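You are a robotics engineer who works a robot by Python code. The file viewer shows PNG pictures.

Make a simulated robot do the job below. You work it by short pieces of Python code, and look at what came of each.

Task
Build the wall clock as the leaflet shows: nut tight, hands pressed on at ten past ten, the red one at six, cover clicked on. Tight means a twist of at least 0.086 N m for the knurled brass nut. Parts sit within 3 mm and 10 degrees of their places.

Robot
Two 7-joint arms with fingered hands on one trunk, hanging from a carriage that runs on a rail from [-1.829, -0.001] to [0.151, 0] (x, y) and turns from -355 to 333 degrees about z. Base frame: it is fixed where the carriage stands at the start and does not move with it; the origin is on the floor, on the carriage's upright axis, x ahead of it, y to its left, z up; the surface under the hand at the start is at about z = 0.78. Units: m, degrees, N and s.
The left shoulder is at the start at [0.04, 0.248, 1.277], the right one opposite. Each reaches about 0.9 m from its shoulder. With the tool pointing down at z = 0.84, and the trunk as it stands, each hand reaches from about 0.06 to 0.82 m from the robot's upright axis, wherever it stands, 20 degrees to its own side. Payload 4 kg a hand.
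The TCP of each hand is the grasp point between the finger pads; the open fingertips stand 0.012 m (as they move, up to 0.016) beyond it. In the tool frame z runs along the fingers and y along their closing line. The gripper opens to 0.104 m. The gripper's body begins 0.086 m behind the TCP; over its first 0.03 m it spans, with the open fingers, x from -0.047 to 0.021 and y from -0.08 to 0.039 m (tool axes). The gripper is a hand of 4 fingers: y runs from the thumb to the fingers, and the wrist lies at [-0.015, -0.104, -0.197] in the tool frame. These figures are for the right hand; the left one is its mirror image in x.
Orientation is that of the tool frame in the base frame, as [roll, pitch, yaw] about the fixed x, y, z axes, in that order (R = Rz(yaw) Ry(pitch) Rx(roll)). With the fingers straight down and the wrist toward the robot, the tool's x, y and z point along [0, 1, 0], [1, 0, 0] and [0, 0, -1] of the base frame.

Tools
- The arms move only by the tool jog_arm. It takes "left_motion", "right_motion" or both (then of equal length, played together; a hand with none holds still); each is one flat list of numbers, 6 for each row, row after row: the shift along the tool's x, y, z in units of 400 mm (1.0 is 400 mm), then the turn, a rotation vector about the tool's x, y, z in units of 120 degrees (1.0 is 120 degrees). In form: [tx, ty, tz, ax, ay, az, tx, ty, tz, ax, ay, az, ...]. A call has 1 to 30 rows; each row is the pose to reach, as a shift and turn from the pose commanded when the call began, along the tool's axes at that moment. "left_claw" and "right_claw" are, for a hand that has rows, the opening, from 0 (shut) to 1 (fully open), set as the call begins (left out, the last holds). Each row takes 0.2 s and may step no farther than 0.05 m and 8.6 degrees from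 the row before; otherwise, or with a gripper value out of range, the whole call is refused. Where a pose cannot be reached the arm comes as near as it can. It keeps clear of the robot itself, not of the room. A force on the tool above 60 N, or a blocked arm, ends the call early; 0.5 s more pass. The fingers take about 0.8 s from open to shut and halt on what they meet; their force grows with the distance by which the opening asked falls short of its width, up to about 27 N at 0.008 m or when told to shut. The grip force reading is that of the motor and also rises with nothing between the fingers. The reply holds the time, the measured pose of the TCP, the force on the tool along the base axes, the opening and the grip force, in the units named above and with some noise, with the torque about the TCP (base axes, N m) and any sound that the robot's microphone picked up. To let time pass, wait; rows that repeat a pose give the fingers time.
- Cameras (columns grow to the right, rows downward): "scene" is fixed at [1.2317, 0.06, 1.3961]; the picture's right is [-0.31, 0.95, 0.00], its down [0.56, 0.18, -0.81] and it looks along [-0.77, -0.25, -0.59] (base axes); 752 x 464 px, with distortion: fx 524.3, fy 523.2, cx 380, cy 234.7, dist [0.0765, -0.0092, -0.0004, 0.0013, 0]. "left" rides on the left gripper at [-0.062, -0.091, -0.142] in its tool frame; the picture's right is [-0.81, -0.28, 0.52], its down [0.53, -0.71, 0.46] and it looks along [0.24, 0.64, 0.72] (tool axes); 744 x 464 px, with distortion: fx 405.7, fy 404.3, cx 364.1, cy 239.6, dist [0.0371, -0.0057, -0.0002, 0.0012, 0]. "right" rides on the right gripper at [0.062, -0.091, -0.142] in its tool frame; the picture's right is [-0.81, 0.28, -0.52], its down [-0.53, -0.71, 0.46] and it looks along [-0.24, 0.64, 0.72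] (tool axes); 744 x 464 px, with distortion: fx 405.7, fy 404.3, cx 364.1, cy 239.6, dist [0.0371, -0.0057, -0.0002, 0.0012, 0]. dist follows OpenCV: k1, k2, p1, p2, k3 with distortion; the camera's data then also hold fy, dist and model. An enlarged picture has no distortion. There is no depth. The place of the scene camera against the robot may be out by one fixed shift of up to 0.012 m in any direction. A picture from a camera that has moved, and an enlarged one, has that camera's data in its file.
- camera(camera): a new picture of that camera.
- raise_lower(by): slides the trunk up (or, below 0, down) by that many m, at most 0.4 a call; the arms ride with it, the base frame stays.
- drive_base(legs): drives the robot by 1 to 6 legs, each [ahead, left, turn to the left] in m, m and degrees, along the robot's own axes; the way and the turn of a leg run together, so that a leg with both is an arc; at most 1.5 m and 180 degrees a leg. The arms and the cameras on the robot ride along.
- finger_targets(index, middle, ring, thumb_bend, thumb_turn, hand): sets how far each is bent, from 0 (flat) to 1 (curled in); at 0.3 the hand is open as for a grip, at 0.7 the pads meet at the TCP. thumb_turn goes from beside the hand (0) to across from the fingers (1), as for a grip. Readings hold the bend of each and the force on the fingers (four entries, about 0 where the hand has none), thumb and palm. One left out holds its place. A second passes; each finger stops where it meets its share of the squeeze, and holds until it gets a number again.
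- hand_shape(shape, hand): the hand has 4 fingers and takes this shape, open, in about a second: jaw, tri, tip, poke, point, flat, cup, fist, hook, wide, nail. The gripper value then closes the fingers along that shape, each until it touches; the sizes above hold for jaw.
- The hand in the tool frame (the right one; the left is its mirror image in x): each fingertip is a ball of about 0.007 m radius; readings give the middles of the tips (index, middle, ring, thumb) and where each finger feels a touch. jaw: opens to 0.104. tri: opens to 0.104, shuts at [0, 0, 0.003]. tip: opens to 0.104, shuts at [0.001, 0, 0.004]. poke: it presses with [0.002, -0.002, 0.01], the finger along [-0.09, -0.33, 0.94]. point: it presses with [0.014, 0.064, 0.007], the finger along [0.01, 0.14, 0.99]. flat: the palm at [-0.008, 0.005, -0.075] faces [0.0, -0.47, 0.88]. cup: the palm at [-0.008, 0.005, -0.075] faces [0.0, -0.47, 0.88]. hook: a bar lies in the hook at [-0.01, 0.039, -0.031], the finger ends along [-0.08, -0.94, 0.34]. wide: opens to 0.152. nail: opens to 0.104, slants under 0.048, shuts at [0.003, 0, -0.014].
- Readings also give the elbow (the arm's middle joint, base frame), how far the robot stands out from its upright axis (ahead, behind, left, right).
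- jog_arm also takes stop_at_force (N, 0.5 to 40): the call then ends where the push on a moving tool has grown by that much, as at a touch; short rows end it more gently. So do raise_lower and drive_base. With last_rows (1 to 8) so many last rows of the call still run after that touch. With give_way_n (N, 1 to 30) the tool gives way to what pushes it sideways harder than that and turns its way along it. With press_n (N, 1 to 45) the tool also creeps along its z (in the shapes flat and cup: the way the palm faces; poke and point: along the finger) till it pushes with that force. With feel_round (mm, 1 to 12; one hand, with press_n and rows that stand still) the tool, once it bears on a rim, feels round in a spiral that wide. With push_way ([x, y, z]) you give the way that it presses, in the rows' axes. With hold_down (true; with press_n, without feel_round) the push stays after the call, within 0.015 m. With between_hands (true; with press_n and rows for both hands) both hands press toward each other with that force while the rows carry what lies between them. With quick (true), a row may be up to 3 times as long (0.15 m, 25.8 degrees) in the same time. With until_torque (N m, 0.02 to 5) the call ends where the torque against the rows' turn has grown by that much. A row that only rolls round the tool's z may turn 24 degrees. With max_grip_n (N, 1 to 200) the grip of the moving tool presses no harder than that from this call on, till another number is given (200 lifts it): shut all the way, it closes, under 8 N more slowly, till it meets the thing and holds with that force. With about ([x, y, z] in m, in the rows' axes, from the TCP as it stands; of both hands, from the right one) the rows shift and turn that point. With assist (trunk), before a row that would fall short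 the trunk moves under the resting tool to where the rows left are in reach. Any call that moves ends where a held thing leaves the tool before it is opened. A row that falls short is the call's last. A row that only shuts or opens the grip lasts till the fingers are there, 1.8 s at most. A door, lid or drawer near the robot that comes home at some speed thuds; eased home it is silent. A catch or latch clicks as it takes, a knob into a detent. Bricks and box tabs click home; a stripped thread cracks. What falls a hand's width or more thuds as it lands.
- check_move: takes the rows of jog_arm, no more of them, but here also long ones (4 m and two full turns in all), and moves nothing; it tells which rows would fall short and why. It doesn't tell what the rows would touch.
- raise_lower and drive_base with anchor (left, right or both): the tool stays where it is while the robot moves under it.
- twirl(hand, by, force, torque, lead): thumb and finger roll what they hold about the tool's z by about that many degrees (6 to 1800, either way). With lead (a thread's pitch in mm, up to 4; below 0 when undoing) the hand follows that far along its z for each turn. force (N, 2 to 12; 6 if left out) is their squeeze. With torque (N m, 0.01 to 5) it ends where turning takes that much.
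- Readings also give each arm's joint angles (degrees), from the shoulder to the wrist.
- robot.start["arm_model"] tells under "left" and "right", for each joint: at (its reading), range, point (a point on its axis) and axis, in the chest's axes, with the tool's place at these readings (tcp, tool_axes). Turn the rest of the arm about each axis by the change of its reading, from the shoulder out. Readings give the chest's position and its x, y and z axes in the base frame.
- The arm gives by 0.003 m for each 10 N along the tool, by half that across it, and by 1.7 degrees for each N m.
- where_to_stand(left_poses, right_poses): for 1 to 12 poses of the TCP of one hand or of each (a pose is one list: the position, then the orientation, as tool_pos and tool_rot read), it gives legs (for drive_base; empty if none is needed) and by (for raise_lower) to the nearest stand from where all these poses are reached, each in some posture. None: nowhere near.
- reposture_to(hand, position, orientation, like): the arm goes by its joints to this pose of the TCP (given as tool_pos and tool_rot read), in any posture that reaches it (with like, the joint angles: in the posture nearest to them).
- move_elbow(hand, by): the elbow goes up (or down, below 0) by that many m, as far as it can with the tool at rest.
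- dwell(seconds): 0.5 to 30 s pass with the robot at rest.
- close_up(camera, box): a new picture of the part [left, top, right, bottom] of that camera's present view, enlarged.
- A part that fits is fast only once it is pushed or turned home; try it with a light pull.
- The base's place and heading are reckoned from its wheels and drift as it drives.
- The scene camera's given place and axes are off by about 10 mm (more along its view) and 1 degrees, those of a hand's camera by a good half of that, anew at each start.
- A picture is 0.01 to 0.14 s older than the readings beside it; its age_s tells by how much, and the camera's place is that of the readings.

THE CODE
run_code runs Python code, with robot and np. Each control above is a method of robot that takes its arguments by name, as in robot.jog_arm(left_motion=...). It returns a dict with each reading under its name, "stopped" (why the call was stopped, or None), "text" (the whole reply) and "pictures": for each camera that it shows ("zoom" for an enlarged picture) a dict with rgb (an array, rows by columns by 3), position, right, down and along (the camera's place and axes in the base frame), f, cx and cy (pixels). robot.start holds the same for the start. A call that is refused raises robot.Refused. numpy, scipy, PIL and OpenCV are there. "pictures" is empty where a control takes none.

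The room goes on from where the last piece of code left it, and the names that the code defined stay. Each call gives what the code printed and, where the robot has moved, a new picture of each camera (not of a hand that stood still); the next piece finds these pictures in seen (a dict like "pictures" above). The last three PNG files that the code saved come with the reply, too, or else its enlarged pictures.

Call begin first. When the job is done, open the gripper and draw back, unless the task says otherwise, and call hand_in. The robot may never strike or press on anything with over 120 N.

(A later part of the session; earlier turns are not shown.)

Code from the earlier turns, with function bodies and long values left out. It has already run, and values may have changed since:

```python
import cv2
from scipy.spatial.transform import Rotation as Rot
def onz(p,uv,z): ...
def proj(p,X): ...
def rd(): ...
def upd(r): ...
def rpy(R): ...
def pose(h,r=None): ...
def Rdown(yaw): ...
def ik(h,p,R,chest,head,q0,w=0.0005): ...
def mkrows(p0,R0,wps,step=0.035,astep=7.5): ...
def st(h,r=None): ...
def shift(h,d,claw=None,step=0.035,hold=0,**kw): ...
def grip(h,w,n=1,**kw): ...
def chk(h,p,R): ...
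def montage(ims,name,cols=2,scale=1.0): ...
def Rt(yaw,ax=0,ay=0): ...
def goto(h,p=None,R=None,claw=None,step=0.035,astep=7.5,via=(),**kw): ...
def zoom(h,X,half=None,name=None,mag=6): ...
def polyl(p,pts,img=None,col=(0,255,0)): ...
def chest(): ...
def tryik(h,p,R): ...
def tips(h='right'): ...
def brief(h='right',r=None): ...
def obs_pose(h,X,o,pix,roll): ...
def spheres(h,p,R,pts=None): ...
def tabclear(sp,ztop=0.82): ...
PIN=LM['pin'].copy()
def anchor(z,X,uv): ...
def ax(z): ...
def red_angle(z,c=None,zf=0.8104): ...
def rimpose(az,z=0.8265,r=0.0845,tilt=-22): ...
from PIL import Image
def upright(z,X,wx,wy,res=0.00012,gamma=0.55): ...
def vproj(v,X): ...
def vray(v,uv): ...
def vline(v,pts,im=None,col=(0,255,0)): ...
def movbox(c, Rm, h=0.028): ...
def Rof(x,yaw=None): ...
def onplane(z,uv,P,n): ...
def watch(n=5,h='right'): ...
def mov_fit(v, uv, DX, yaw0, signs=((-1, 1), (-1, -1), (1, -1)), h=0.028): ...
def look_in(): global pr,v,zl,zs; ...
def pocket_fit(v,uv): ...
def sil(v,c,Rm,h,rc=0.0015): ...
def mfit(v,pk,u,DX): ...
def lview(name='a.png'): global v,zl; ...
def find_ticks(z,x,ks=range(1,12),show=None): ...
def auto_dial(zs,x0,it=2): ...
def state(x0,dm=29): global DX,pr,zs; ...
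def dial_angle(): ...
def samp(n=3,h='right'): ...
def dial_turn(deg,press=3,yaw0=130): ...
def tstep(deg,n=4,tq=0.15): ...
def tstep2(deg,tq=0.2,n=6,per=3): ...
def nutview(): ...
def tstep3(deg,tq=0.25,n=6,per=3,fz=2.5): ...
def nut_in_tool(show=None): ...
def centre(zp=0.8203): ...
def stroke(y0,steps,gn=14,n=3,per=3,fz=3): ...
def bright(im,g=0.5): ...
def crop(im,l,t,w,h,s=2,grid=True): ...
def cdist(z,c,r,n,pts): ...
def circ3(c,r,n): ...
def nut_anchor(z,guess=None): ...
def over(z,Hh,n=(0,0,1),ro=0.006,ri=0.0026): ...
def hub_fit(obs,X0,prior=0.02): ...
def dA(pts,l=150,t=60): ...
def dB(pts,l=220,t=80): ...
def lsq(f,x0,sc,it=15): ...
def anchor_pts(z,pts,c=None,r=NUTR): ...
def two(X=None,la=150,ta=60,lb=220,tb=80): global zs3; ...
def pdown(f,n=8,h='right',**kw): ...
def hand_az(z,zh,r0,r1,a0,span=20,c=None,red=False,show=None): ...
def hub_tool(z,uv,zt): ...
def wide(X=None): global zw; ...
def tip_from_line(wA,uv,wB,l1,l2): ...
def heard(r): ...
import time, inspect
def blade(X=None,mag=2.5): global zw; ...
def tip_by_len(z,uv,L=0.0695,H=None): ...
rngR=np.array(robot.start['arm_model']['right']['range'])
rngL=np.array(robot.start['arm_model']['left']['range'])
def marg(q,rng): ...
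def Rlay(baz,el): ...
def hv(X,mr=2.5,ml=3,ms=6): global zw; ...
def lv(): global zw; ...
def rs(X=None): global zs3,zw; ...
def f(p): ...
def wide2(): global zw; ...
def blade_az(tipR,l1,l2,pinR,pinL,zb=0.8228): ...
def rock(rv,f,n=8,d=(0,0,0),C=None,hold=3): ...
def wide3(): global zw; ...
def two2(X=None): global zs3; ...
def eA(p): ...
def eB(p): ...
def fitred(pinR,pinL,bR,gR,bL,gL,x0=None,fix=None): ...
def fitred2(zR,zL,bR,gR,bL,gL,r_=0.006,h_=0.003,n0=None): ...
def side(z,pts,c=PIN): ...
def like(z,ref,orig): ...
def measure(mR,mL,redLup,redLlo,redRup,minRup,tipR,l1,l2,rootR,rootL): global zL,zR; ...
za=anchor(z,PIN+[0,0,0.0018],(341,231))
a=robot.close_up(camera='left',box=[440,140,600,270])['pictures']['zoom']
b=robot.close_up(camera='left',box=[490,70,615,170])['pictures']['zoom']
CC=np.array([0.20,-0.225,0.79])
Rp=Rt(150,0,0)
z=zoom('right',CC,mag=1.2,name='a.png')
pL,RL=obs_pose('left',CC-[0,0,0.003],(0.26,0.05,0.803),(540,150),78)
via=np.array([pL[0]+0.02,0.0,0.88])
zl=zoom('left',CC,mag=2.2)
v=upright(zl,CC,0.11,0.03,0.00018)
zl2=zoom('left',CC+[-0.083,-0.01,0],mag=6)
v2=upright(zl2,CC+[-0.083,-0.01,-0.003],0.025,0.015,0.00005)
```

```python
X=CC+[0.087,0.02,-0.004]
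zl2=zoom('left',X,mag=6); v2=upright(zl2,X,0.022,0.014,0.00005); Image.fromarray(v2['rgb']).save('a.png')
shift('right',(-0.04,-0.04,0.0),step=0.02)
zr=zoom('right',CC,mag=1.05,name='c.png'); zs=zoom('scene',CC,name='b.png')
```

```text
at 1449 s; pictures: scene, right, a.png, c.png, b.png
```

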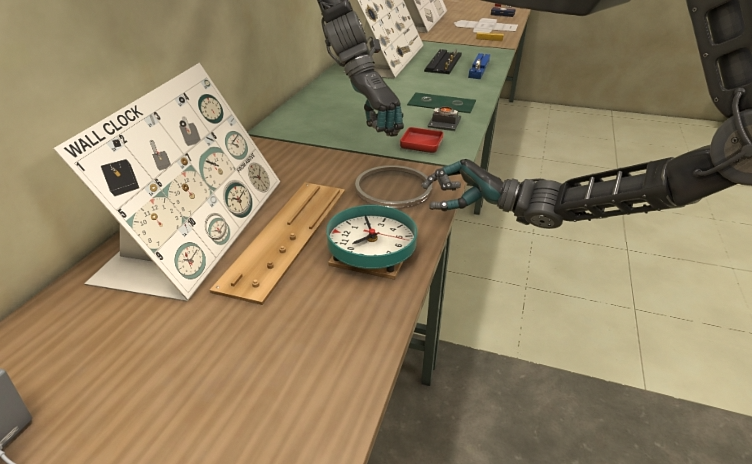

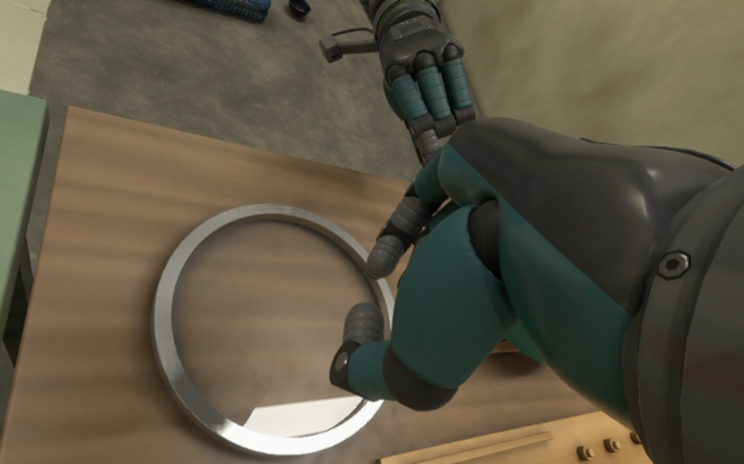

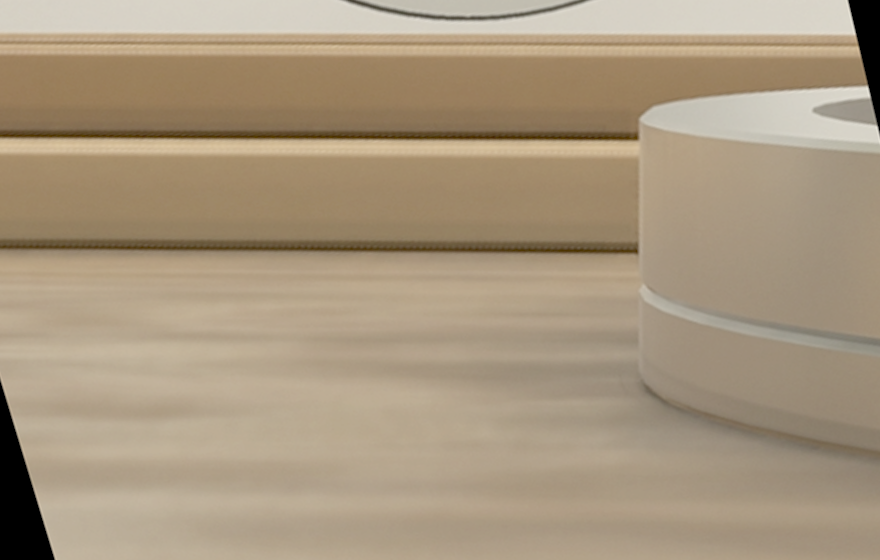

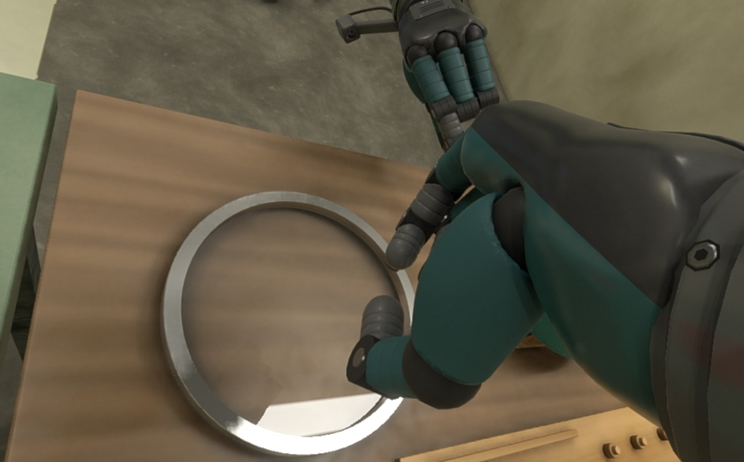

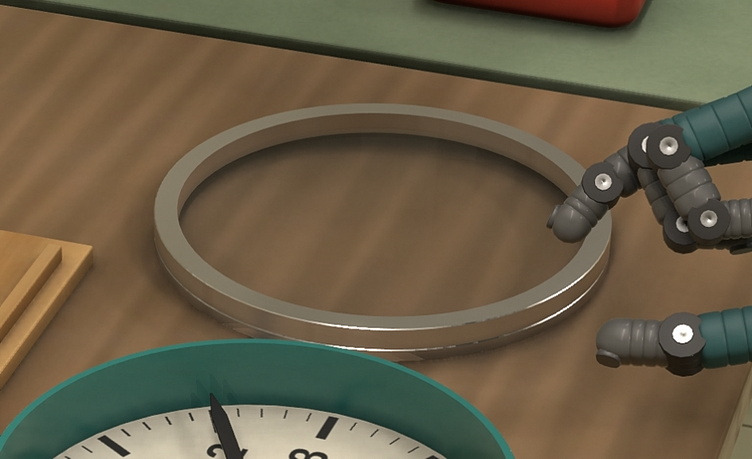

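```python
def edgefit(z,c,r,n=(0,0,1),w=0.0015,amask=None,minstep=6):
    """refine: strongest radial edge near the circle; returns pixel points"""
    g=cv2.GaussianBlur(z['rgb'].astype(np.float32),(0,0),0.8)
    n=np.array(n,float)/np.linalg.norm(n); e1=np.cross([0,1,0.],n); e1/=np.linalg.norm(e1); e2=np.cross(n,e1)
    pts=[]
    for a in np.arange(0,360,4.):
        if amask is not None and not amask(a): continue
        u=np.cos(np.radians(a))*e1+np.sin(np.radians(a))*e2
        rr=np.linspace(r-w,r+w,31); uv=proj(z,np.array(c)+rr[:,None]*u).astype(np.float32)
        H_,W_=g.shape[:2]
        if uv.min()<1 or uv[:,0].max()>W_-2 or uv[:,1].max()>H_-2: continue
        px=cv2.remap(g,uv[None,:,0],uv[None,:,1],cv2.INTER_LINEAR)[0]; d=np.linalg.norm(px[2:]-px[:-2],axis=1)
        k=np.argmax(d)
        if 0<k<28 and np.linalg.norm(px[-1]-px[0])>minstep: pts.append(uv[k+1])
    return np.array(pts)
sO=[(155,212),(300,108),(385,103),(480,119),(612,222),(380,329),(250,305),(520,310)]; sI=[(178,212),(385,113),(380,316),(250,132),(500,300)]
rO=[(275,191),(165,310),(300,455),(200,223),(350,212)]; rI=[(275,202),(182,310),(300,435),(240,413)]
def f(p): return np.r_[cdist(zs,p[:3],p[3],[0,0,1],sO),cdist(zs,p[:3],p[4],[0,0,1],sI),cdist(zr,p[:3],p[3],[0,0,1],rO),cdist(zr,p[:3],p[4],[0,0,1],rI)]
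x,res=lsq(f,[0.2,-0.225,0.793,0.088,0.079],[0.002]*5); print(x,np.round(res,1))
im=polyl(zs,circ3(x[:3],x[3],[0,0,1]),zs['rgb'].copy(),(0,255,0)); im=polyl(zs,circ3(x[:3],x[4],[0,0,1]),im,(255,255,0)); Image.fromarray(im).save('a.png')
im=polyl(zr,circ3(x[:3],x[3],[0,0,1]),zr['rgb'].copy(),(0,255,0)); im=polyl(zr,circ3(x[:3],x[4],[0,0,1]),im,(255,255,0)); Image.fromarray(im).save('b.png')
zd=zoom('scene',PIN); im=polyl(zd,circ3(np.r_[PIN[:2],0.8335],0.0855,[0,0,1]),zd['rgb'].copy(),(255,0,0)); Image.fromarray(im).save('c.png')
CT=x[:3].copy(); RO,RI=x[3],x[4]
```

```text
[ 0.1896 -0.224   0.7926  0.0887  0.0798] [-0.1  1.4 -0.1 -4.2 -2.   0.5 -0.   0.9  0.  -0.   0.2  3.  -0.4  1.4
  0.7  0.7  2.  -0.4  1.2  1.1 -1.7 -2. ]
at 1449 s; pictures: a.png, b.png, c.png
```

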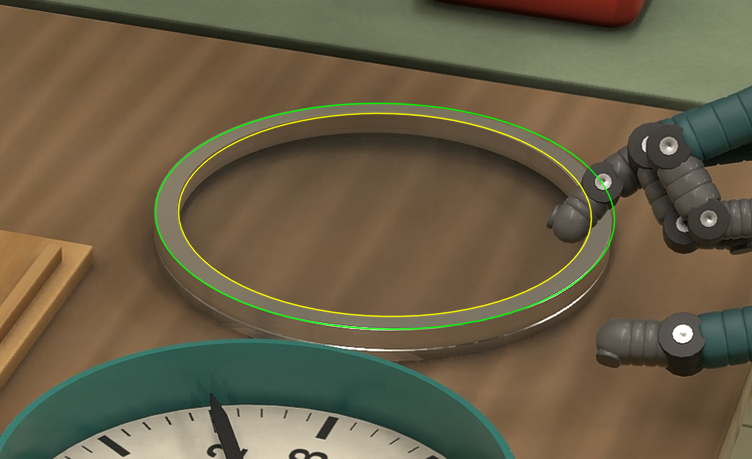

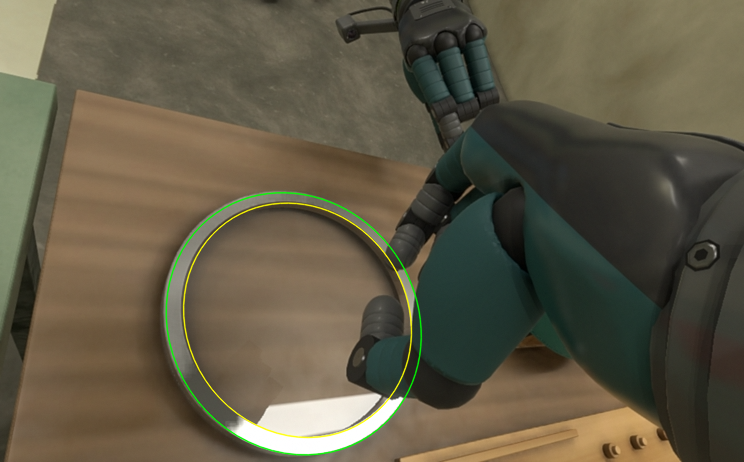

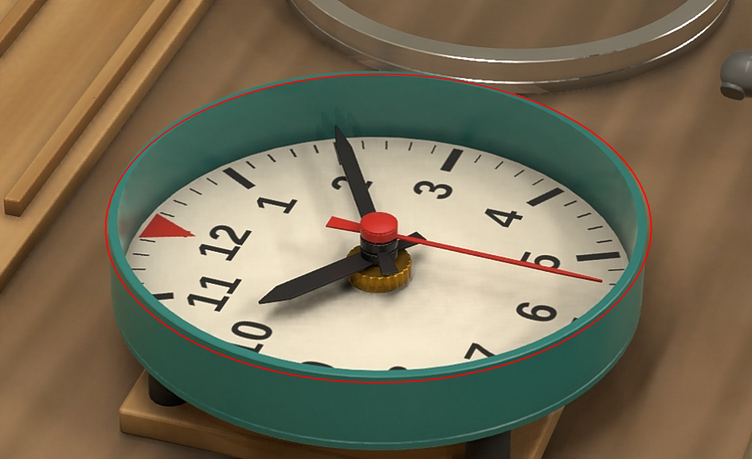

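```python
RO=0.088; CT=np.array([0.1896,-0.2243,0.793]); DT=np.r_[PIN[:2],0.835]
half=0.028; rb=0.0075; dcon=np.sqrt((RO+rb)**2-half**2); print(dcon)
def hold_pose(h,C,psi,flip=False,tau=0,d=None):
    """C: centre at ball height; psi: azimuth from right hand to left hand"""
    u=np.array([np.cos(np.radians(psi)),np.sin(np.radians(psi)),0]); s=-1 if h=='right' else 1
    d=dcon if d is None else d
    R=Rdown(psi+(180 if flip else 0)); ax=np.cross([0,0,1.],s*u)
    R=Rot.from_rotvec(ax*np.radians(tau)).as_matrix()@R
    return np.array(C)+s*d*u-R@np.array([0,0,0.0035]),R
c,hd=chest(); qR0=np.array(rd()['right_joint angles']); qL0=np.array(rd()['left_joint angles'])
seedsR=[qR0,np.array([10,35,-60,110,5,-60,40.])]; seedsL=[np.array([20,35,-70,100,0,-60,60.]),np.array([40,30,-90,90,50,-80,-90.])]
t0=time.time()
for h,seeds,rng in (('right',seedsR,rngR),('left',seedsL,rngL)):
  for psi in (0,30,60,90,120):
    for flip in (False,True):
      for tau in (0,25):
        s_=''
        for C in (np.r_[CT[:2],0.788],np.r_[CT[:2],0.86],np.r_[DT[:2],0.845]):
            p,R=hold_pose(h,C,psi,flip,tau); best=None
            for sd in seeds:
                q,e,ea,pt=ik(h,p,R,c,hd,sd)
                if e<0.002 and ea<1 and (best is None or marg(q,rng)>marg(best,rng)): best=q
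            s_+=' | '+('none' if best is None else str(np.round(best).astype(int))+' m%d'%marg(best,rng))
        if 'none' not in s_: print(h,psi,flip,tau,s_)
print(time.time()-t0)
```

```text
0.0913030667611992
right 0 False 0  | [-34  42 -60 123 141  98 -46] m17 | [ -32   48  -66  136  -39 -109  133] m6 | [-15   4 -49 111 134 107 -81] m8
right 0 False 25  | [-34  50 -69 117 122  87 -15] m26 | [-36  56 -73 131 120  94 -19] m12 | [-27  13 -49 117 -56 -83 121] m26
right 0 True 0  | [  3  74 -77 124  68 -35 -82] m20 | [  1  83 -73 137  67 -37 -77] m6 | [ 30  44 -73 111  76 -61 -67] m32
right 0 True 25  | [ 11  79 -98 122 -38   1   3] m22 | [ -14   90  -72  135   65   -3 -100] m8 | [ 19  55 -72 121  62 -37 -77] m23
right 30 False 0  | [-24  60 -71 126 -41 -82 124] m17 | [-24  67 -72 140 -41 -90 122] m3 | [-19  14 -42 120 -38 -86  74] m23
right 30 False 25  | [-26  68 -74 120 117  65 -21] m24 | [-26  78 -77 134 -63 -71 157] m10 | [-27  29 -39 125 -34 -59  97] m19
right 30 True 0  | [  13   69  -78  120   74  -59 -107] m24 | [  11   78  -71  132   77  -63 -103] m11 | [ 53  40 -93 100  95 -70 -97] m44
right 30 True 25  | [   0   78  -71  117   98  -37 -150] m22 | [   0   90  -69  130   99  -37 -146] m13 | [  29   51  -70  108   91  -61 -120] m36
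right 60 False 0  | [-17  71 -71 127 -43 -59 109] m17 | [-15  81 -74 140 -41 -64 108] m3 | [ -2  37 -51 122 -12 -72  63] m22
right 60 False 25  | [-14  79 -74 118 108  37 -24] m25 | [ -9  91 -80 132 -69 -40 154] m11 | [-18  38 -31 121   7 -42  57] m23
right 60 True 0  | [  27   61  -86  115   71  -78 -124] m29 | [  26   68  -78  127   74  -85 -121] m16 | [  62   29 -100   87   98  -84 -123] m30
right 60 True 25  | [ 36  70 -97 111 -85  60  21] m33 | [  0  76 -52 123 -90  73  25] m20 | [  43   39  -76   89   97  -84 -146] m25
right 90 False 0  | [-17  75 -60 124 -35 -31  82] m19 | [ -6  87 -70 138 -32 -36  85] m6 | [ 10  42 -53 115  13 -53  33] m28
right 90 False 25  | [-18  77 -52 113  19   3  48] m30 | [  1  91 -72 127  85   5 -11] m17 | [ 14  49 -53 107  55 -34  18] m37
right 90 True 0  | [  42   50  -99  111   65  -90 -139] m25 | [  38   56  -89  123   67 -100 -137] m14 | [  55   18  -89   75   79 -104 -148] m10
right 120 False 0  | [-10  70 -54 120  30 -18  -1] m24 | [ -8  81 -53 133  27 -21  10] m11 | [ 25  39 -60 103  47 -46  -9] m41
right 120 False 25  | [ -8  64 -45 106  98 -37 -51] m37 | [-21  69 -27 119  94 -41 -42] m24 | [ 32  37 -60  86  87 -51 -27] m57
right 120 True 0  | [  56   37 -117  109   61  -93 -151] m20 | [  58   43 -111  121   64 -102 -149] m13 | [  73    4 -118   69   90  -93 -169] m3
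left 0 False 0  | [ 20  17 -88 101   2 -52  33] m40 | [ 27  18 -89 113   7 -63  35] m31 | [ 41  36 -79 100  44 -41   6] m44
left 0 False 25  | [ 23  21 -82  95  42 -37  15] m43 | [ 29  24 -84 107  40 -44  26] m36 | [ 32  30 -60  84  81 -52 -23] m52
left 30 False 0  | [  7  18 -86 105 -24 -68  62] m38 | [ 11  18 -87 117 -20 -80  59] m26 | [ 22  39 -67 112  11 -56  43] m31
left 30 False 25  | [  5  28 -78 108  -8 -40  66] m36 | [  8  31 -79 120  -4 -51  65] m23 | [ 26  46 -67 105  46 -32  32] m38
left 30 True 0  | [  36   -8  -94   68   68 -100 -127] m14 | [  41   -5  -91   81   73 -106 -118] m9 | [  59   10  -95   68   85 -101 -147] m13
left 30 True 25  | [  36    3  -88   75   79  -89 -147] m25 | [  41    7  -88   88   85  -92 -137] m23 | [  52   15  -81   64   90 -102 -169] m3
left 60 False 0  | [-13  10 -78 101 -47 -81  81] m33 | [-16  10 -77 113 -49 -88  72] m26 | [ 13  34 -68 118 -10 -78  73] m26
left 60 False 25  | [ -7  25 -82 108 -44 -60 105] m36 | [ -6  27 -84 121 -40 -69  98] m23 | [ -3  42 -50 119  -2 -46  76] m24
left 60 True 0  | [  30    4  -90   84   68  -87 -100] m27 | [ 43   6 -96  96  79 -85 -89] m28 | [  66   20 -106   82  104  -81 -122] m34
left 60 True 25  | [  28   18  -87   95   73  -69 -120] m41 | [  54   18 -108  107   89  -54 -107] m36 | [  41   32  -73   87   93  -86 -142] m29
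left 90 False 0  | [  -9    0  -87   89  -43 -105  113] m10 | [ -12    0  -86  101  -49 -112  103] m3 | [   5   22  -66  115  -24 -100   93] m14
left 90 False 25  | [-12  12 -89  96 -56 -86 132] m28 | [-13  13 -91 108 -57 -94 124] m21 | [-10  32 -58 121 -33 -71 109] m22
left 90 True 0  | [ 24  13 -90  96  59 -69 -71] m35 | [ 30  14 -90 108  62 -74 -62] m36 | [ 56  32 -96  96  96 -68 -93] m47
left 90 True 25  | [  30   24 -103  107   51  -40  -76] m36 | [  38   25 -105  119   48  -45  -63] m24 | [  28   43  -69  106   86  -63 -115] m38
left 120 False 0  | [ -17  -16  -78   72  -45 -112  136] m3 | [ -31  -18  -72   84  -66 -112  122] m3 | [  -8    1  -57  104  -42 -112  105] m3
left 120 False 25  | [ -18   -8  -88   74  -56 -104  157] m10 | [ -20   -6  -90   87  -60 -112  147] m3 | [-15  13 -61 111 -51 -93 127] m21
left 120 True 0  | [  8  15 -84 102  35 -60 -44] m37 | [ 28  15 -98 114  39 -60 -23] m30 | [ 33  37 -77 108  73 -61 -62] m36
left 120 True 25  | [  16   21 -102  108    1  -41  -24] m36 | [ 12  23 -97 120   4 -53 -29] m23 | [ 44  48 -99 119  52 -28 -55] m25
27.545429706573486
at 1449 s; pictures: none, as the robot has not moved
```

```python
shift('left',(0,0.03,0.07),step=0.02)
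upd(robot.hand_shape(shape='tip',hand='right')); grip('right',0.042,n=4); grip('left',0.042,n=3)
print(rd()['right_fingertips'],rd()['left_fingertips'])
PSI=62; TAU=15
pR,RR=hold_pose('right',np.r_[CT[:2],0.86],PSI,tau=TAU,d=dcon+0.008); pLh,RLh=hold_pose('left',np.r_[CT[:2],0.86],PSI,tau=TAU,d=dcon+0.008)
chk('right',pR,RR)
goto('right',pR,RR,step=0.03,astep=7); st('right')
chk('left',pLh+[0.02,0.03,0.03],RLh)
goto('left',pLh+[0.02,0.03,0.03],RLh,step=0.03,astep=6); goto('left',pLh,RLh,step=0.02); st('left')
print(rd()['right_elbow'],rd()['left_elbow'])
```

```text
[[0.0001, 0.0286, 0.0035], [-0.0087, -0.0043, -0.047], [-0.0252, -0.0067, -0.0547], [-0.0001, -0.0295, 0.003]] [[0.0004, 0.029, 0.0044], [0.0085, -0.0031, -0.0471], [0.0257, -0.0065, -0.0549], [0.0, -0.0273, 0.0029]]
every row is in reach
right fingertips at the last pose, as now bent (base frame): [[0.169, -0.325, 0.859], [0.131, -0.329, 0.906], [0.12, -0.343, 0.91], [0.119, -0.298, 0.86]]
right t 1457.5 pos [0.144, -0.3142, 0.8624] rot [-180.0, -15.2, 61.9] F [-0.7, -0.3, 0.0] w 0.0393 gf 0.1 ff [0.0, 0.1, 0.1, 0.0, 0.1, 0.1] q [18.2, 90.3, -106.4, 136.0, -54.5, -44.5, 133.6]
every row is in reach
left fingertips at the last pose, as now bent (base frame): [[0.281, -0.118, 0.889], [0.264, -0.085, 0.936], [0.269, -0.067, 0.94], [0.232, -0.091, 0.89]]
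left t 1462.7 pos [0.2361, -0.1378, 0.8629] rot [-179.9, 14.6, 62.4] F [0.4, -0.3, 0.2] w 0.043 gf 0.1 ff [0.0, 0.0, 0.0, 0.0, 0.1, 0.1] q [-24.6, 17.1, -69.6, 118.8, -49.4, -70.4, 79.8]
[-0.0986, -0.5179, 1.3196] [0.2336, 0.3165, 1.0552]
at 1463 s; pictures: scene, right, left
```

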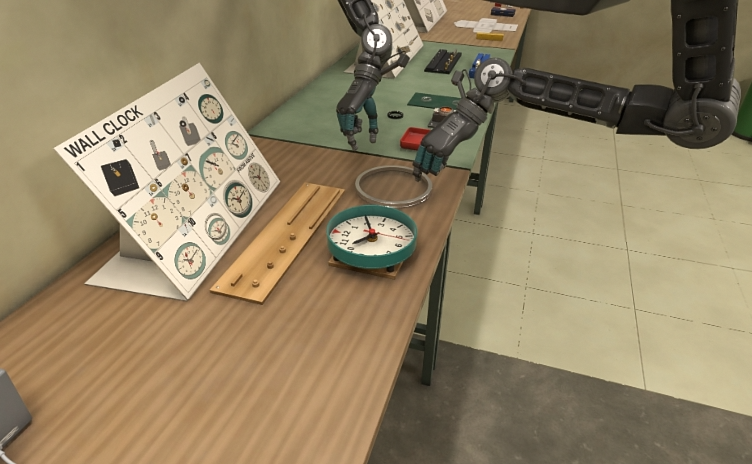

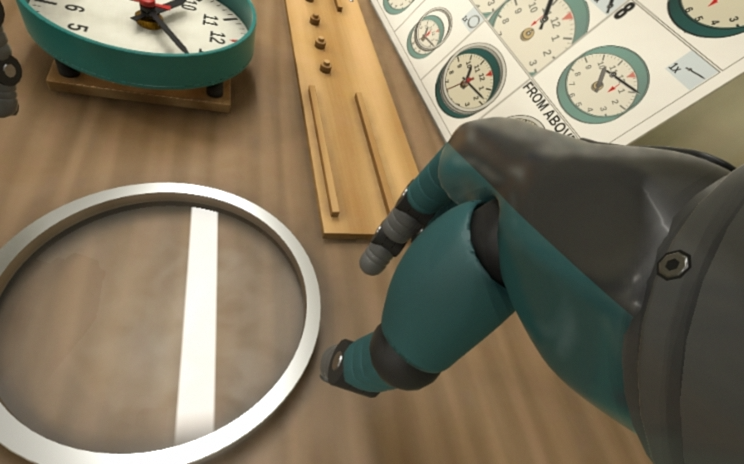

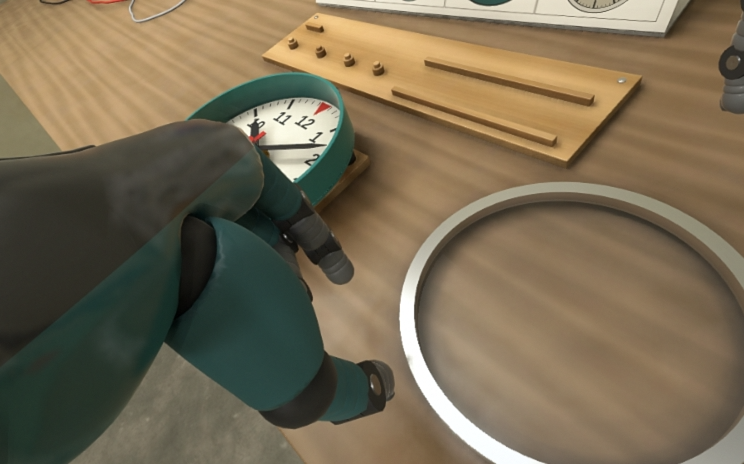

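```python
def rows2(wps,step=0.02,hold=0):
    """pure shifts (base frame, from now) for both hands"""
    out={}
    for h in ('right','left'):
        p,R=pose(h); rows=mkrows(p,R,[(p+np.array(d,float),R) for d in wps],step); rows+=[rows[-1]]*hold
        out[h+'_motion']=[float(x) for x in np.ravel(rows)]
    return out
def both(wps,step=0.02,hold=0,**kw):
    r=upd(robot.jog_arm(**rows2(wps,step,hold),**kw))
    if r['stopped']: print('STOPPED:',r['stopped'])
    return r
def b2():
    brief('right'); brief('left')
d=np.r_[(DT-CT)[:2],0]
print(robot.check_move(**rows2([d,d-[0,0,0.02]],0.03))['text'])
both([(0,0,-0.055)],0.015)
ZB={}
for h in ('right','left'):
    r=shift(h,(0,0,-0.022),step=0.0015,stop_at_force=1.5); brief(h); ZB[h]=tips(h)[[0,3],2]; print(ZB[h])
zs=zoom('scene',CT,mag=5,name='b.png')
```

```text
every row is in reach
left fingertips at the last pose, as now bent (base frame): [[0.513, -0.122, 0.839], [0.495, -0.089, 0.886], [0.501, -0.071, 0.89], [0.464, -0.095, 0.84]]
right fingertips at the last pose, as now bent (base frame): [[0.422, -0.296, 0.839], [0.383, -0.3, 0.886], [0.372, -0.314, 0.889], [0.371, -0.269, 0.84]]
STOPPED: stopped in row 13 (right hand): the force on the tool changed by as much as was asked; the commanded pose now lies on the row's line, as far along as the tool got
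t 1467.0 tool_pos:[0.1446, -0.3121, 0.7944] | tool_rot:[-180.0, -15.1, 62.1] | contact_force:[-0.2, 0.6, 0.9] | grip_width:0.0393 | finger_force:0.1 | finger forces:[0.0, 0.0, 0.0, 0.0, 0.9, 0.0] | touch:[None, None, None, [-0.0062, -0.0304, 0.0114]] | tips [0.0001, 0.0286, 0.0035] [-0.0001, -0.0295, 0.003]
   >> stopped in row 13 (right hand): the force on the tool changed by as much as was asked; the commanded pose now lies on the row's line, as far along as the tool got
[0.791  0.7915]
STOPPED: stopped in row 12 (left hand): the force on the tool changed by as much as was asked; the commanded pose now lies on the row's line, as far along as the tool got
t 1469.9 tool_pos:[0.2373, -0.1376, 0.7927] | tool_rot:[-179.9, 14.6, 62.4] | contact_force:[0.9, 0.4, 2.4] | grip_width:0.0422 | finger_force:0.0 | finger forces:[0.0, 0.1, 0.0, 0.0, 1.9, 0.0] | touch:[None, None, None, [0.0059, -0.0311, 0.012]] | tips [0.0004, 0.029, 0.0044] [-0.0003, -0.0283, 0.0026]
   >> stopped in row 12 (left hand): the force on the tool changed by as much as was asked; the commanded pose now lies on the row's line, as far along as the tool got
[0.7883 0.7903]
at 1470 s; pictures: scene, right, left, b.png
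```

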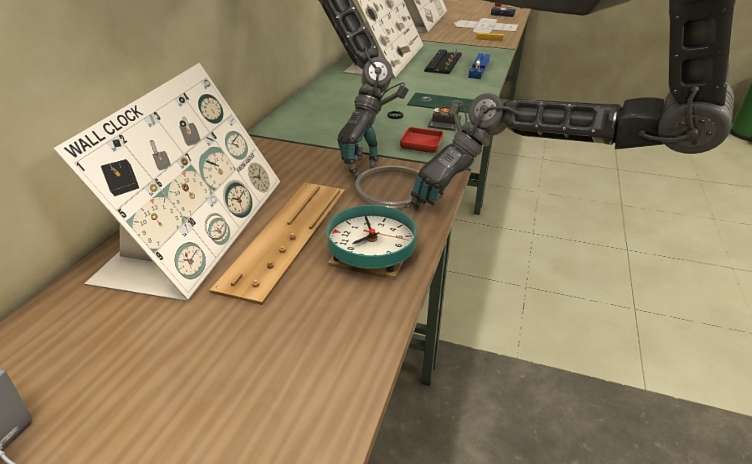

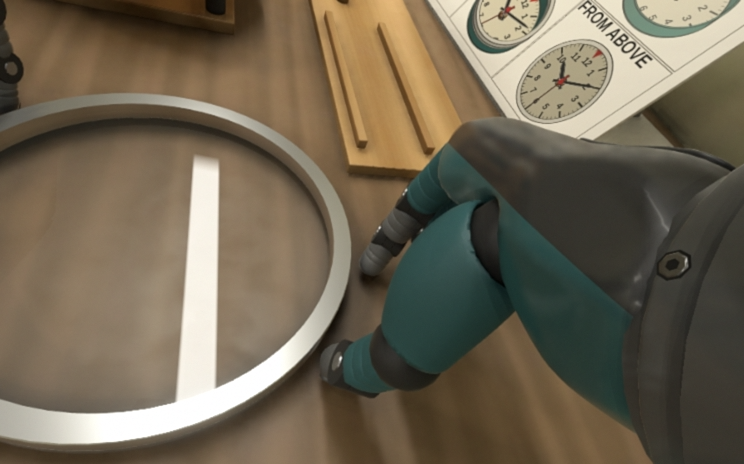

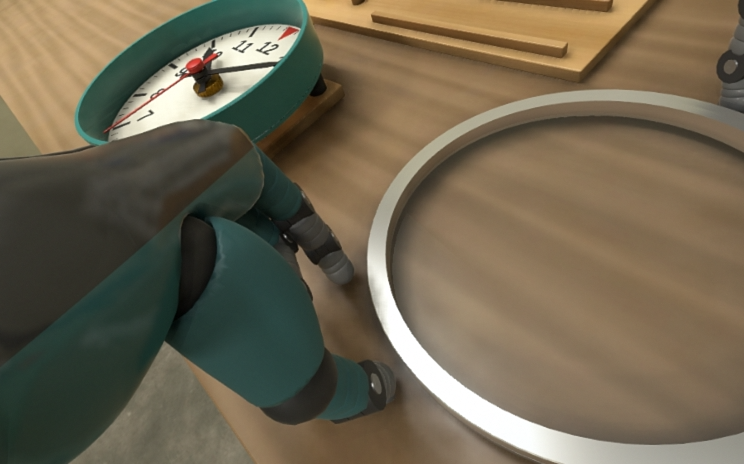

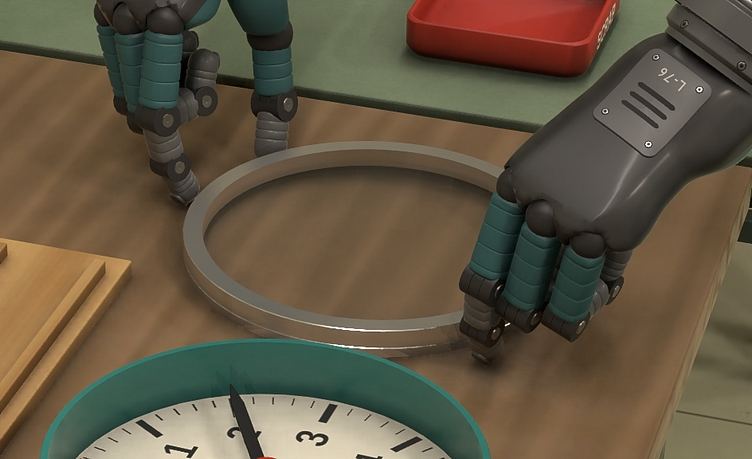

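```python
u=np.array([np.cos(np.radians(PSI)),np.sin(np.radians(PSI)),0])
def each(dR,dL,n=5,hold=1,**kw):
    a={}
    for h,d in (('right',dR),('left',dL)):
        p,R=pose(h); rows=[np.r_[R.T@(np.array(d,float)*i/n)/0.4,0,0,0] for i in range(1,n+1)]; rows+=[rows[-1]]*hold
        a[h+'_motion']=[float(x) for x in np.ravel(rows)]
    r=upd(robot.jog_arm(**a,**kw))
    if r['stopped']: print('STOPPED:',r['stopped'])
    return r
each((0,0,0.0006),(0,0,0.0009),n=1,hold=0)
r=each(0.0055*u,-0.0055*u,n=5); b2()
r=each((0,0,0),(0,0,0),n=10,hold=0,between_hands=True,press_n=5); b2()
def cv_(X=None):
    global zs
    zs=zoom('scene',(pose('right')[0]+pose('left')[0])/2,mag=5,name='b.png')
    a=zoom('right',pose('right')[0],mag=2.5); b=zoom('left',pose('left')[0],mag=2.5); montage([a['rgb'],b['rgb']],'a.png')
cv_()
```

```text
t 1471.9 tool_pos:[0.1473, -0.3076, 0.7946] | tool_rot:[179.9, -15.0, 62.1] | contact_force:[-0.3, -0.6, -0.4] | grip_width:0.0407 | finger_force:0.2 | finger forces:[0.0, 0.0, 0.0, 0.0, 0.4, 0.0] | touch:[None, None, None, [0.0064, -0.026, 0.005]] | tips [0.0001, 0.0286, 0.0035] [-0.0001, -0.0295, 0.003]
t 1471.9 tool_pos:[0.2336, -0.1422, 0.7935] | tool_rot:[-179.9, 14.6, 62.4] | contact_force:[1.0, 0.2, 0.3] | grip_width:0.044 | finger_force:0.1 | finger forces:[0.0, 0.0, 0.0, 0.0, 0.1, 0.0] | tips [0.0004, 0.029, 0.0044] [-0.0002, -0.0284, 0.002]
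t 1474.4 tool_pos:[0.1485, -0.3043, 0.7931] | tool_rot:[180.0, -14.9, 62.0] | contact_force:[-2.5, -5.1, 1.7] | mean force:[-1.71, -3.55, 0.29] | grip_width:0.0413 | finger_force:1.6 | finger forces:[3.0, 0.0, 0.0, 0.0, 2.9, 0.1] | touch:[[0.0038, 0.0245, 0.0048], None, None, [0.0029, -0.0259, 0.0036]] | tips [0.0, 0.0275, 0.0044] [-0.0032, -0.0275, 0.0017]
t 1474.4 tool_pos:[0.2336, -0.1461, 0.7935] | tool_rot:[179.9, 14.4, 62.2] | contact_force:[1.9, 4.9, 1.7] | mean force:[1.69, 3.39, 1.1] | grip_width:0.0417 | finger_force:0.0 | finger forces:[0.9, 0.1, 0.0, 0.0, 4.9, 0.0] | touch:[[-0.0059, 0.0244, 0.0062], None, None, [-0.0048, -0.0283, 0.0051]] | tips [0.0004, 0.029, 0.0044] [0.0014, -0.0305, 0.0032]
at 1474 s; pictures: scene, right, left, b.png, a.png
```

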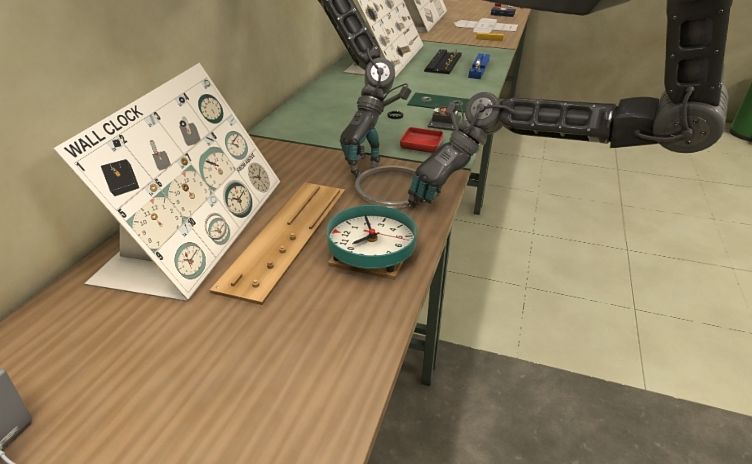

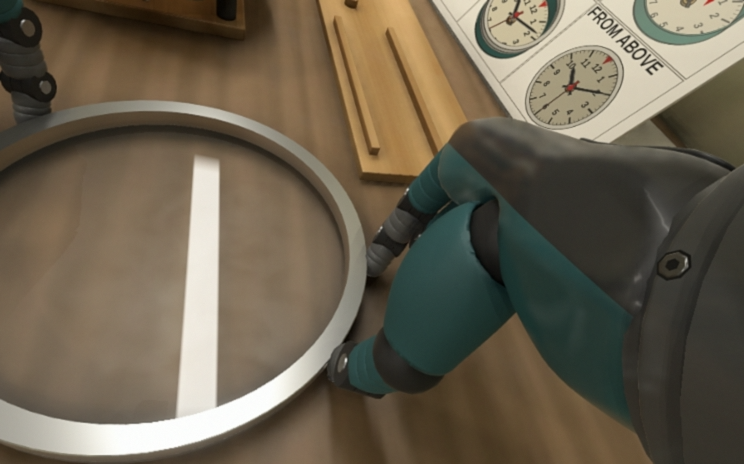

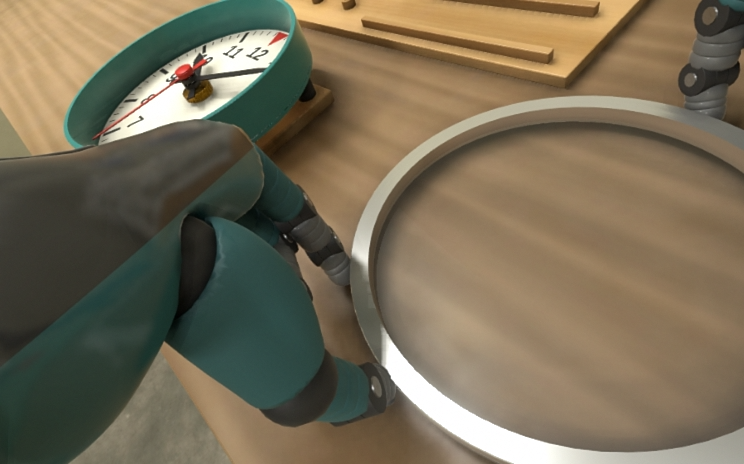

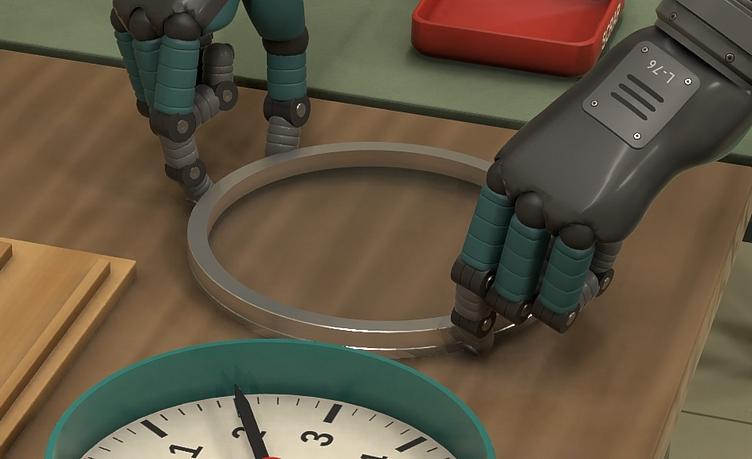

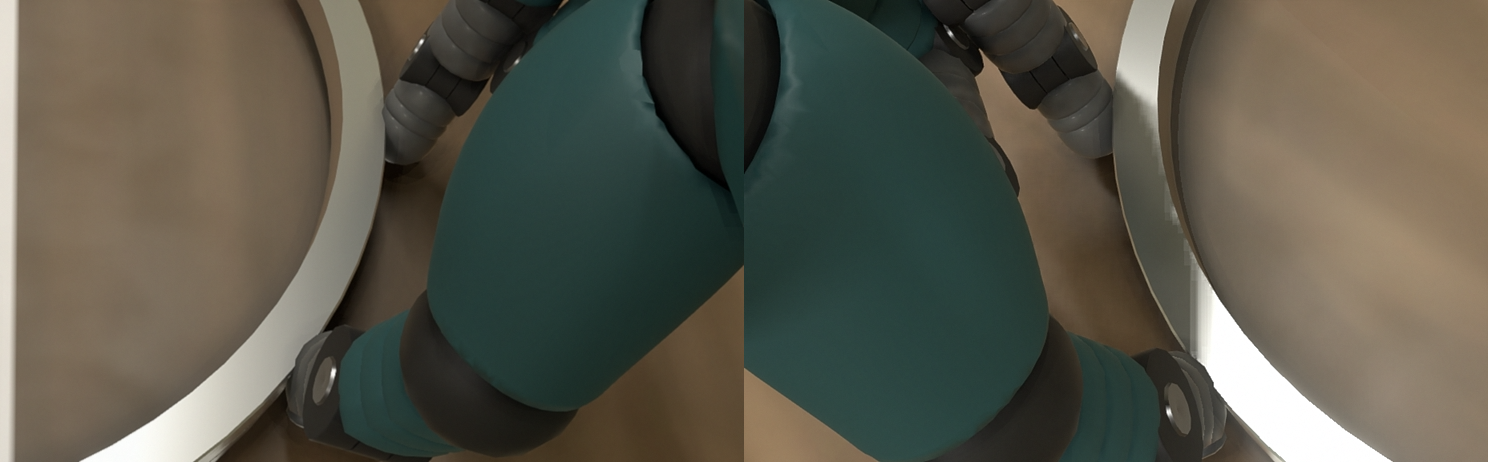

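```python
def each2(dR,dL,rvR=(0,0,0),rvL=(0,0,0),n=5,hold=1,**kw):
    a={}
    for h,d,rv in (('right',dR,rvR),('left',dL,rvL)):
        p,R=pose(h); rows=[np.r_[R.T@(np.array(d,float)*i/n)/0.4,R.T@np.array(rv,float)*i/n/120] for i in range(1,n+1)]; rows+=[rows[-1]]*hold
        a[h+'_motion']=[float(x) for x in np.ravel(rows)]
    r=upd(robot.jog_arm(**a,**kw))
    if r['stopped']: print('STOPPED:',r['stopped'])
    return r
r=each2((0,0,0),(0,0,0),rvL=(0,0,-3),n=4); b2()
r=each((0,0,0),(0,0,0),n=6,hold=0,between_hands=True,press_n=7); b2()
r=each((0,0,0.004),(0,0,0.004),n=6,hold=3,between_hands=True,press_n=7); b2()
cv_()
```

```text
t 1475.9 tool_pos:[0.1484, -0.3041, 0.7931] | tool_rot:[-180.0, -14.9, 62.1] | contact_force:[-2.6, -5.0, 0.9] | grip_width:0.0413 | finger_force:1.0 | finger forces:[2.2, 0.0, 0.0, 0.1, 3.1, 0.0] | touch:[[0.0039, 0.025, 0.005], None, None, [0.0026, -0.0256, 0.004]] | tips [0.0, 0.0275, 0.0044] [-0.003, -0.0293, 0.0015]
t 1475.9 tool_pos:[0.234, -0.1457, 0.7923] | tool_rot:[179.9, 14.3, 59.6] | contact_force:[2.2, 5.2, 0.5] | grip_width:0.0387 | finger_force:1.3 | finger forces:[3.4, 0.0, 0.0, 0.0, 1.7, 0.1] | touch:[[-0.0041, 0.0241, 0.0051], None, None, [-0.0046, -0.0234, 0.0042]] | tips [0.0008, 0.0267, 0.0041] [0.0021, -0.0255, 0.0021]
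t 1477.3 tool_pos:[0.1482, -0.304, 0.7933] | tool_rot:[-179.9, -14.8, 61.9] | contact_force:[-3.7, -6.8, 1.7] | mean force:[-3.07, -5.17, 1.19] | grip_width:0.0415 | finger_force:0.8 | finger forces:[3.1, 0.1, 0.1, 0.1, 3.0, 0.0] | touch:[[0.0039, 0.0262, 0.0053], None, None, [0.0033, -0.027, 0.0036]] | tips [0.0002, 0.0281, 0.0038] [-0.0024, -0.0286, 0.0033]
t 1477.3 tool_pos:[0.2338, -0.1459, 0.7923] | tool_rot:[-180.0, 14.3, 59.6] | contact_force:[2.7, 5.1, 2.0] | mean force:[3.11, 5.83, 1.08] | grip_width:0.0396 | finger_force:0.0 | finger forces:[4.0, 0.0, 0.0, 0.0, 2.7, 0.0] | touch:[[-0.0047, 0.0255, 0.0051], None, None, [-0.0002, -0.0276, 0.0066]] | tips [-0.0001, 0.0256, 0.0039] [0.0021, -0.0271, 0.0025]
t 1479.3 tool_pos:[0.149, -0.3033, 0.7975] | tool_rot:[180.0, -14.8, 62.0] | contact_force:[-3.4, -6.0, -1.3] | mean force:[-3.82, -5.98, -0.48] | grip_width:0.0415 | finger_force:0.4 | finger forces:[3.5, 0.1, 0.1, 0.0, 3.2, 0.1] | touch:[[0.0039, 0.0259, 0.0051], None, None, [0.002, -0.0273, 0.0044]] | tips [0.0002, 0.0281, 0.0038] [-0.0024, -0.0286, 0.0033]
t 1479.3 tool_pos:[0.233, -0.1461, 0.7953] | tool_rot:[179.9, 14.2, 59.5] | contact_force:[3.2, 5.5, -0.6] | mean force:[3.53, 5.85, -0.94] | grip_width:0.0395 | finger_force:0.9 | finger forces:[4.6, 0.1, 0.1, 0.0, 1.8, 0.1] | touch:[[-0.0034, 0.0251, 0.0049], None, None, [-0.0047, -0.0256, 0.005]] | tips [-0.0001, 0.0271, 0.0034] [0.0021, -0.0271, 0.0025]
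at 1479 s; pictures: scene, right, left, b.png, a.png
```

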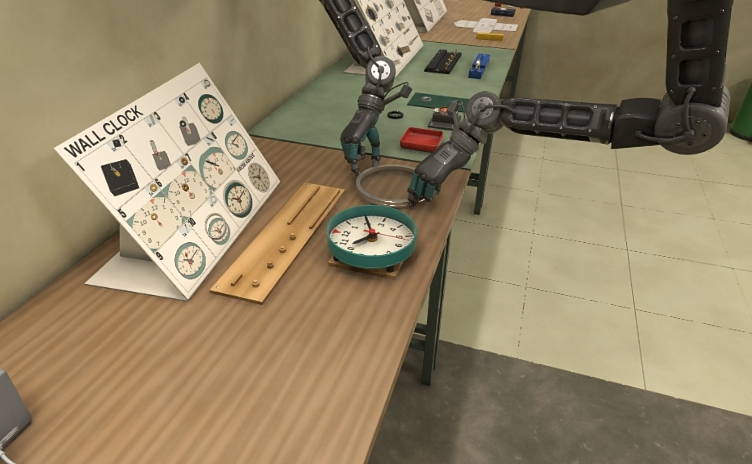

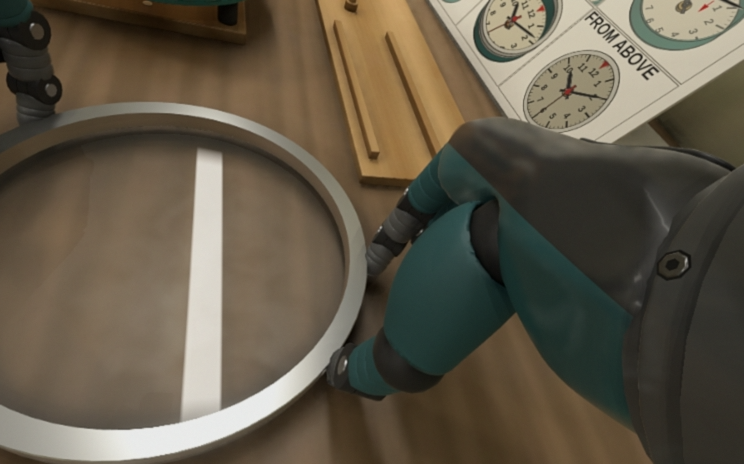

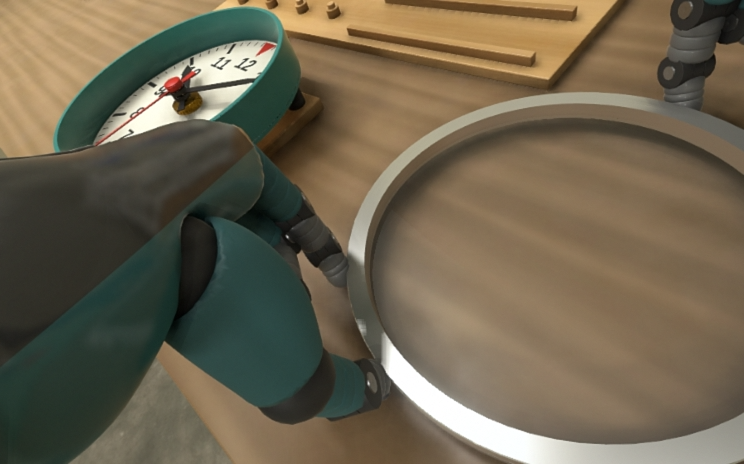

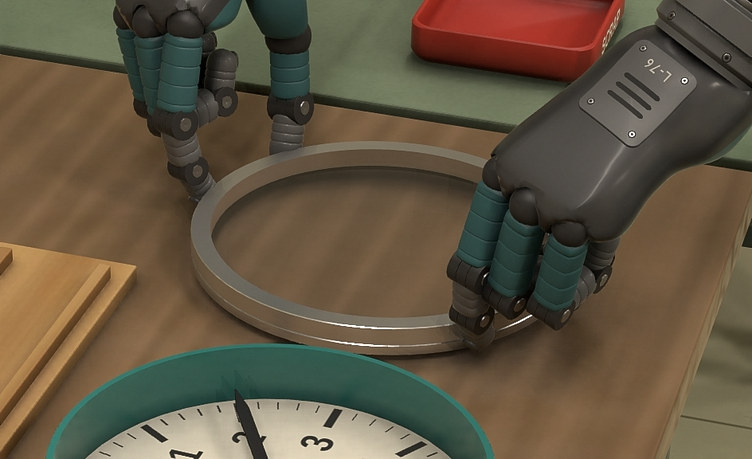

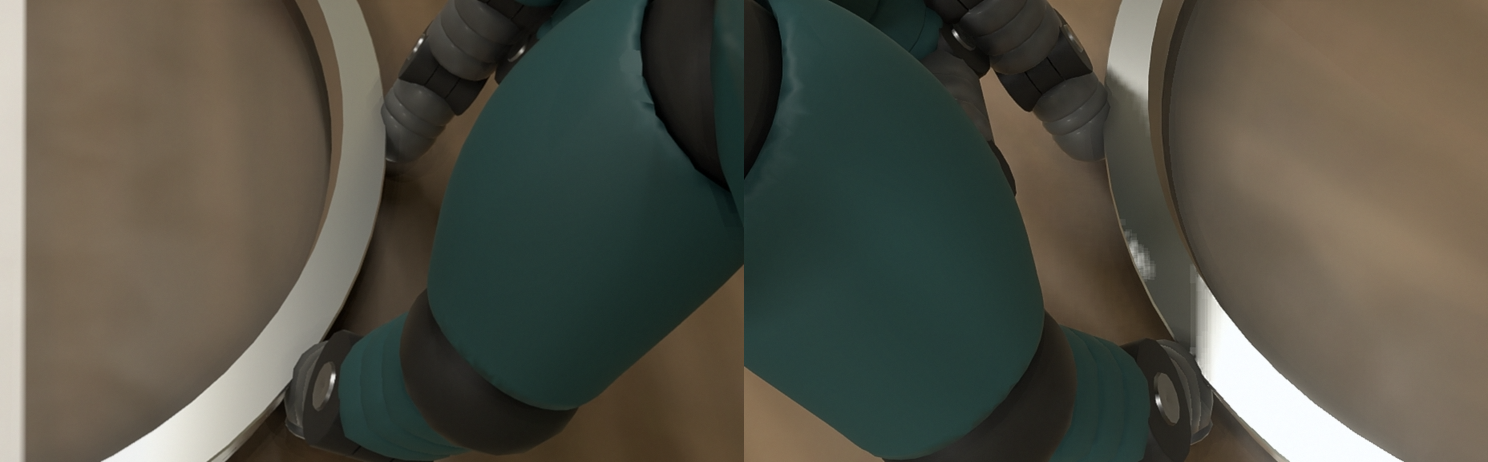

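```python
def pics():
    return [robot.close_up(camera='right',box=[250,150,436,266])['pictures']['zoom']['rgb'],robot.close_up(camera='right',box=[0,70,186,186])['pictures']['zoom']['rgb'],robot.close_up(camera='left',box=[300,150,486,266])['pictures']['zoom']['rgb'],robot.close_up(camera='left',box=[557,70,743,186])['pictures']['zoom']['rgb']]
A=pics()
r=upd(robot.dwell(seconds=4)); b2()
B=pics()
ims=[np.dstack([cv2.cvtColor(a,cv2.COLOR_RGB2GRAY),cv2.cvtColor(b,cv2.COLOR_RGB2GRAY),cv2.cvtColor(b,cv2.COLOR_RGB2GRAY)]) for a,b in zip(A,B)]
Image.fromarray(np.vstack([np.hstack(ims[:2]),np.hstack(ims[2:])])).save('a.png')
```

```text
t 1483.3 tool_pos:[0.149, -0.3034, 0.7975] | tool_rot:[180.0, -14.8, 62.0] | contact_force:[-4.0, -6.5, 0.1] | mean force:[-3.68, -5.9, -0.44] | grip_width:0.0417 | finger_force:0.6 | finger forces:[3.5, 0.1, 0.0, 0.1, 3.2, 0.0] | touch:[[0.0035, 0.0263, 0.0049], None, None, [0.0019, -0.027, 0.0044]] | tips [0.0002, 0.0281, 0.0038] [-0.0024, -0.0286, 0.0033]
t 1483.3 tool_pos:[0.233, -0.1461, 0.7953] | tool_rot:[179.9, 14.2, 59.5] | contact_force:[3.0, 6.4, -1.6] | mean force:[3.62, 6.02, -0.43] | grip_width:0.0395 | finger_force:0.8 | finger forces:[4.6, 0.1, 0.0, 0.0, 1.9, 0.0] | touch:[[-0.0031, 0.0255, 0.0053], None, None, [-0.0043, -0.0253, 0.0056]] | tips [-0.0001, 0.0271, 0.0034] [0.0021, -0.0271, 0.0025]
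at 1483 s; pictures: scene, a.png
```

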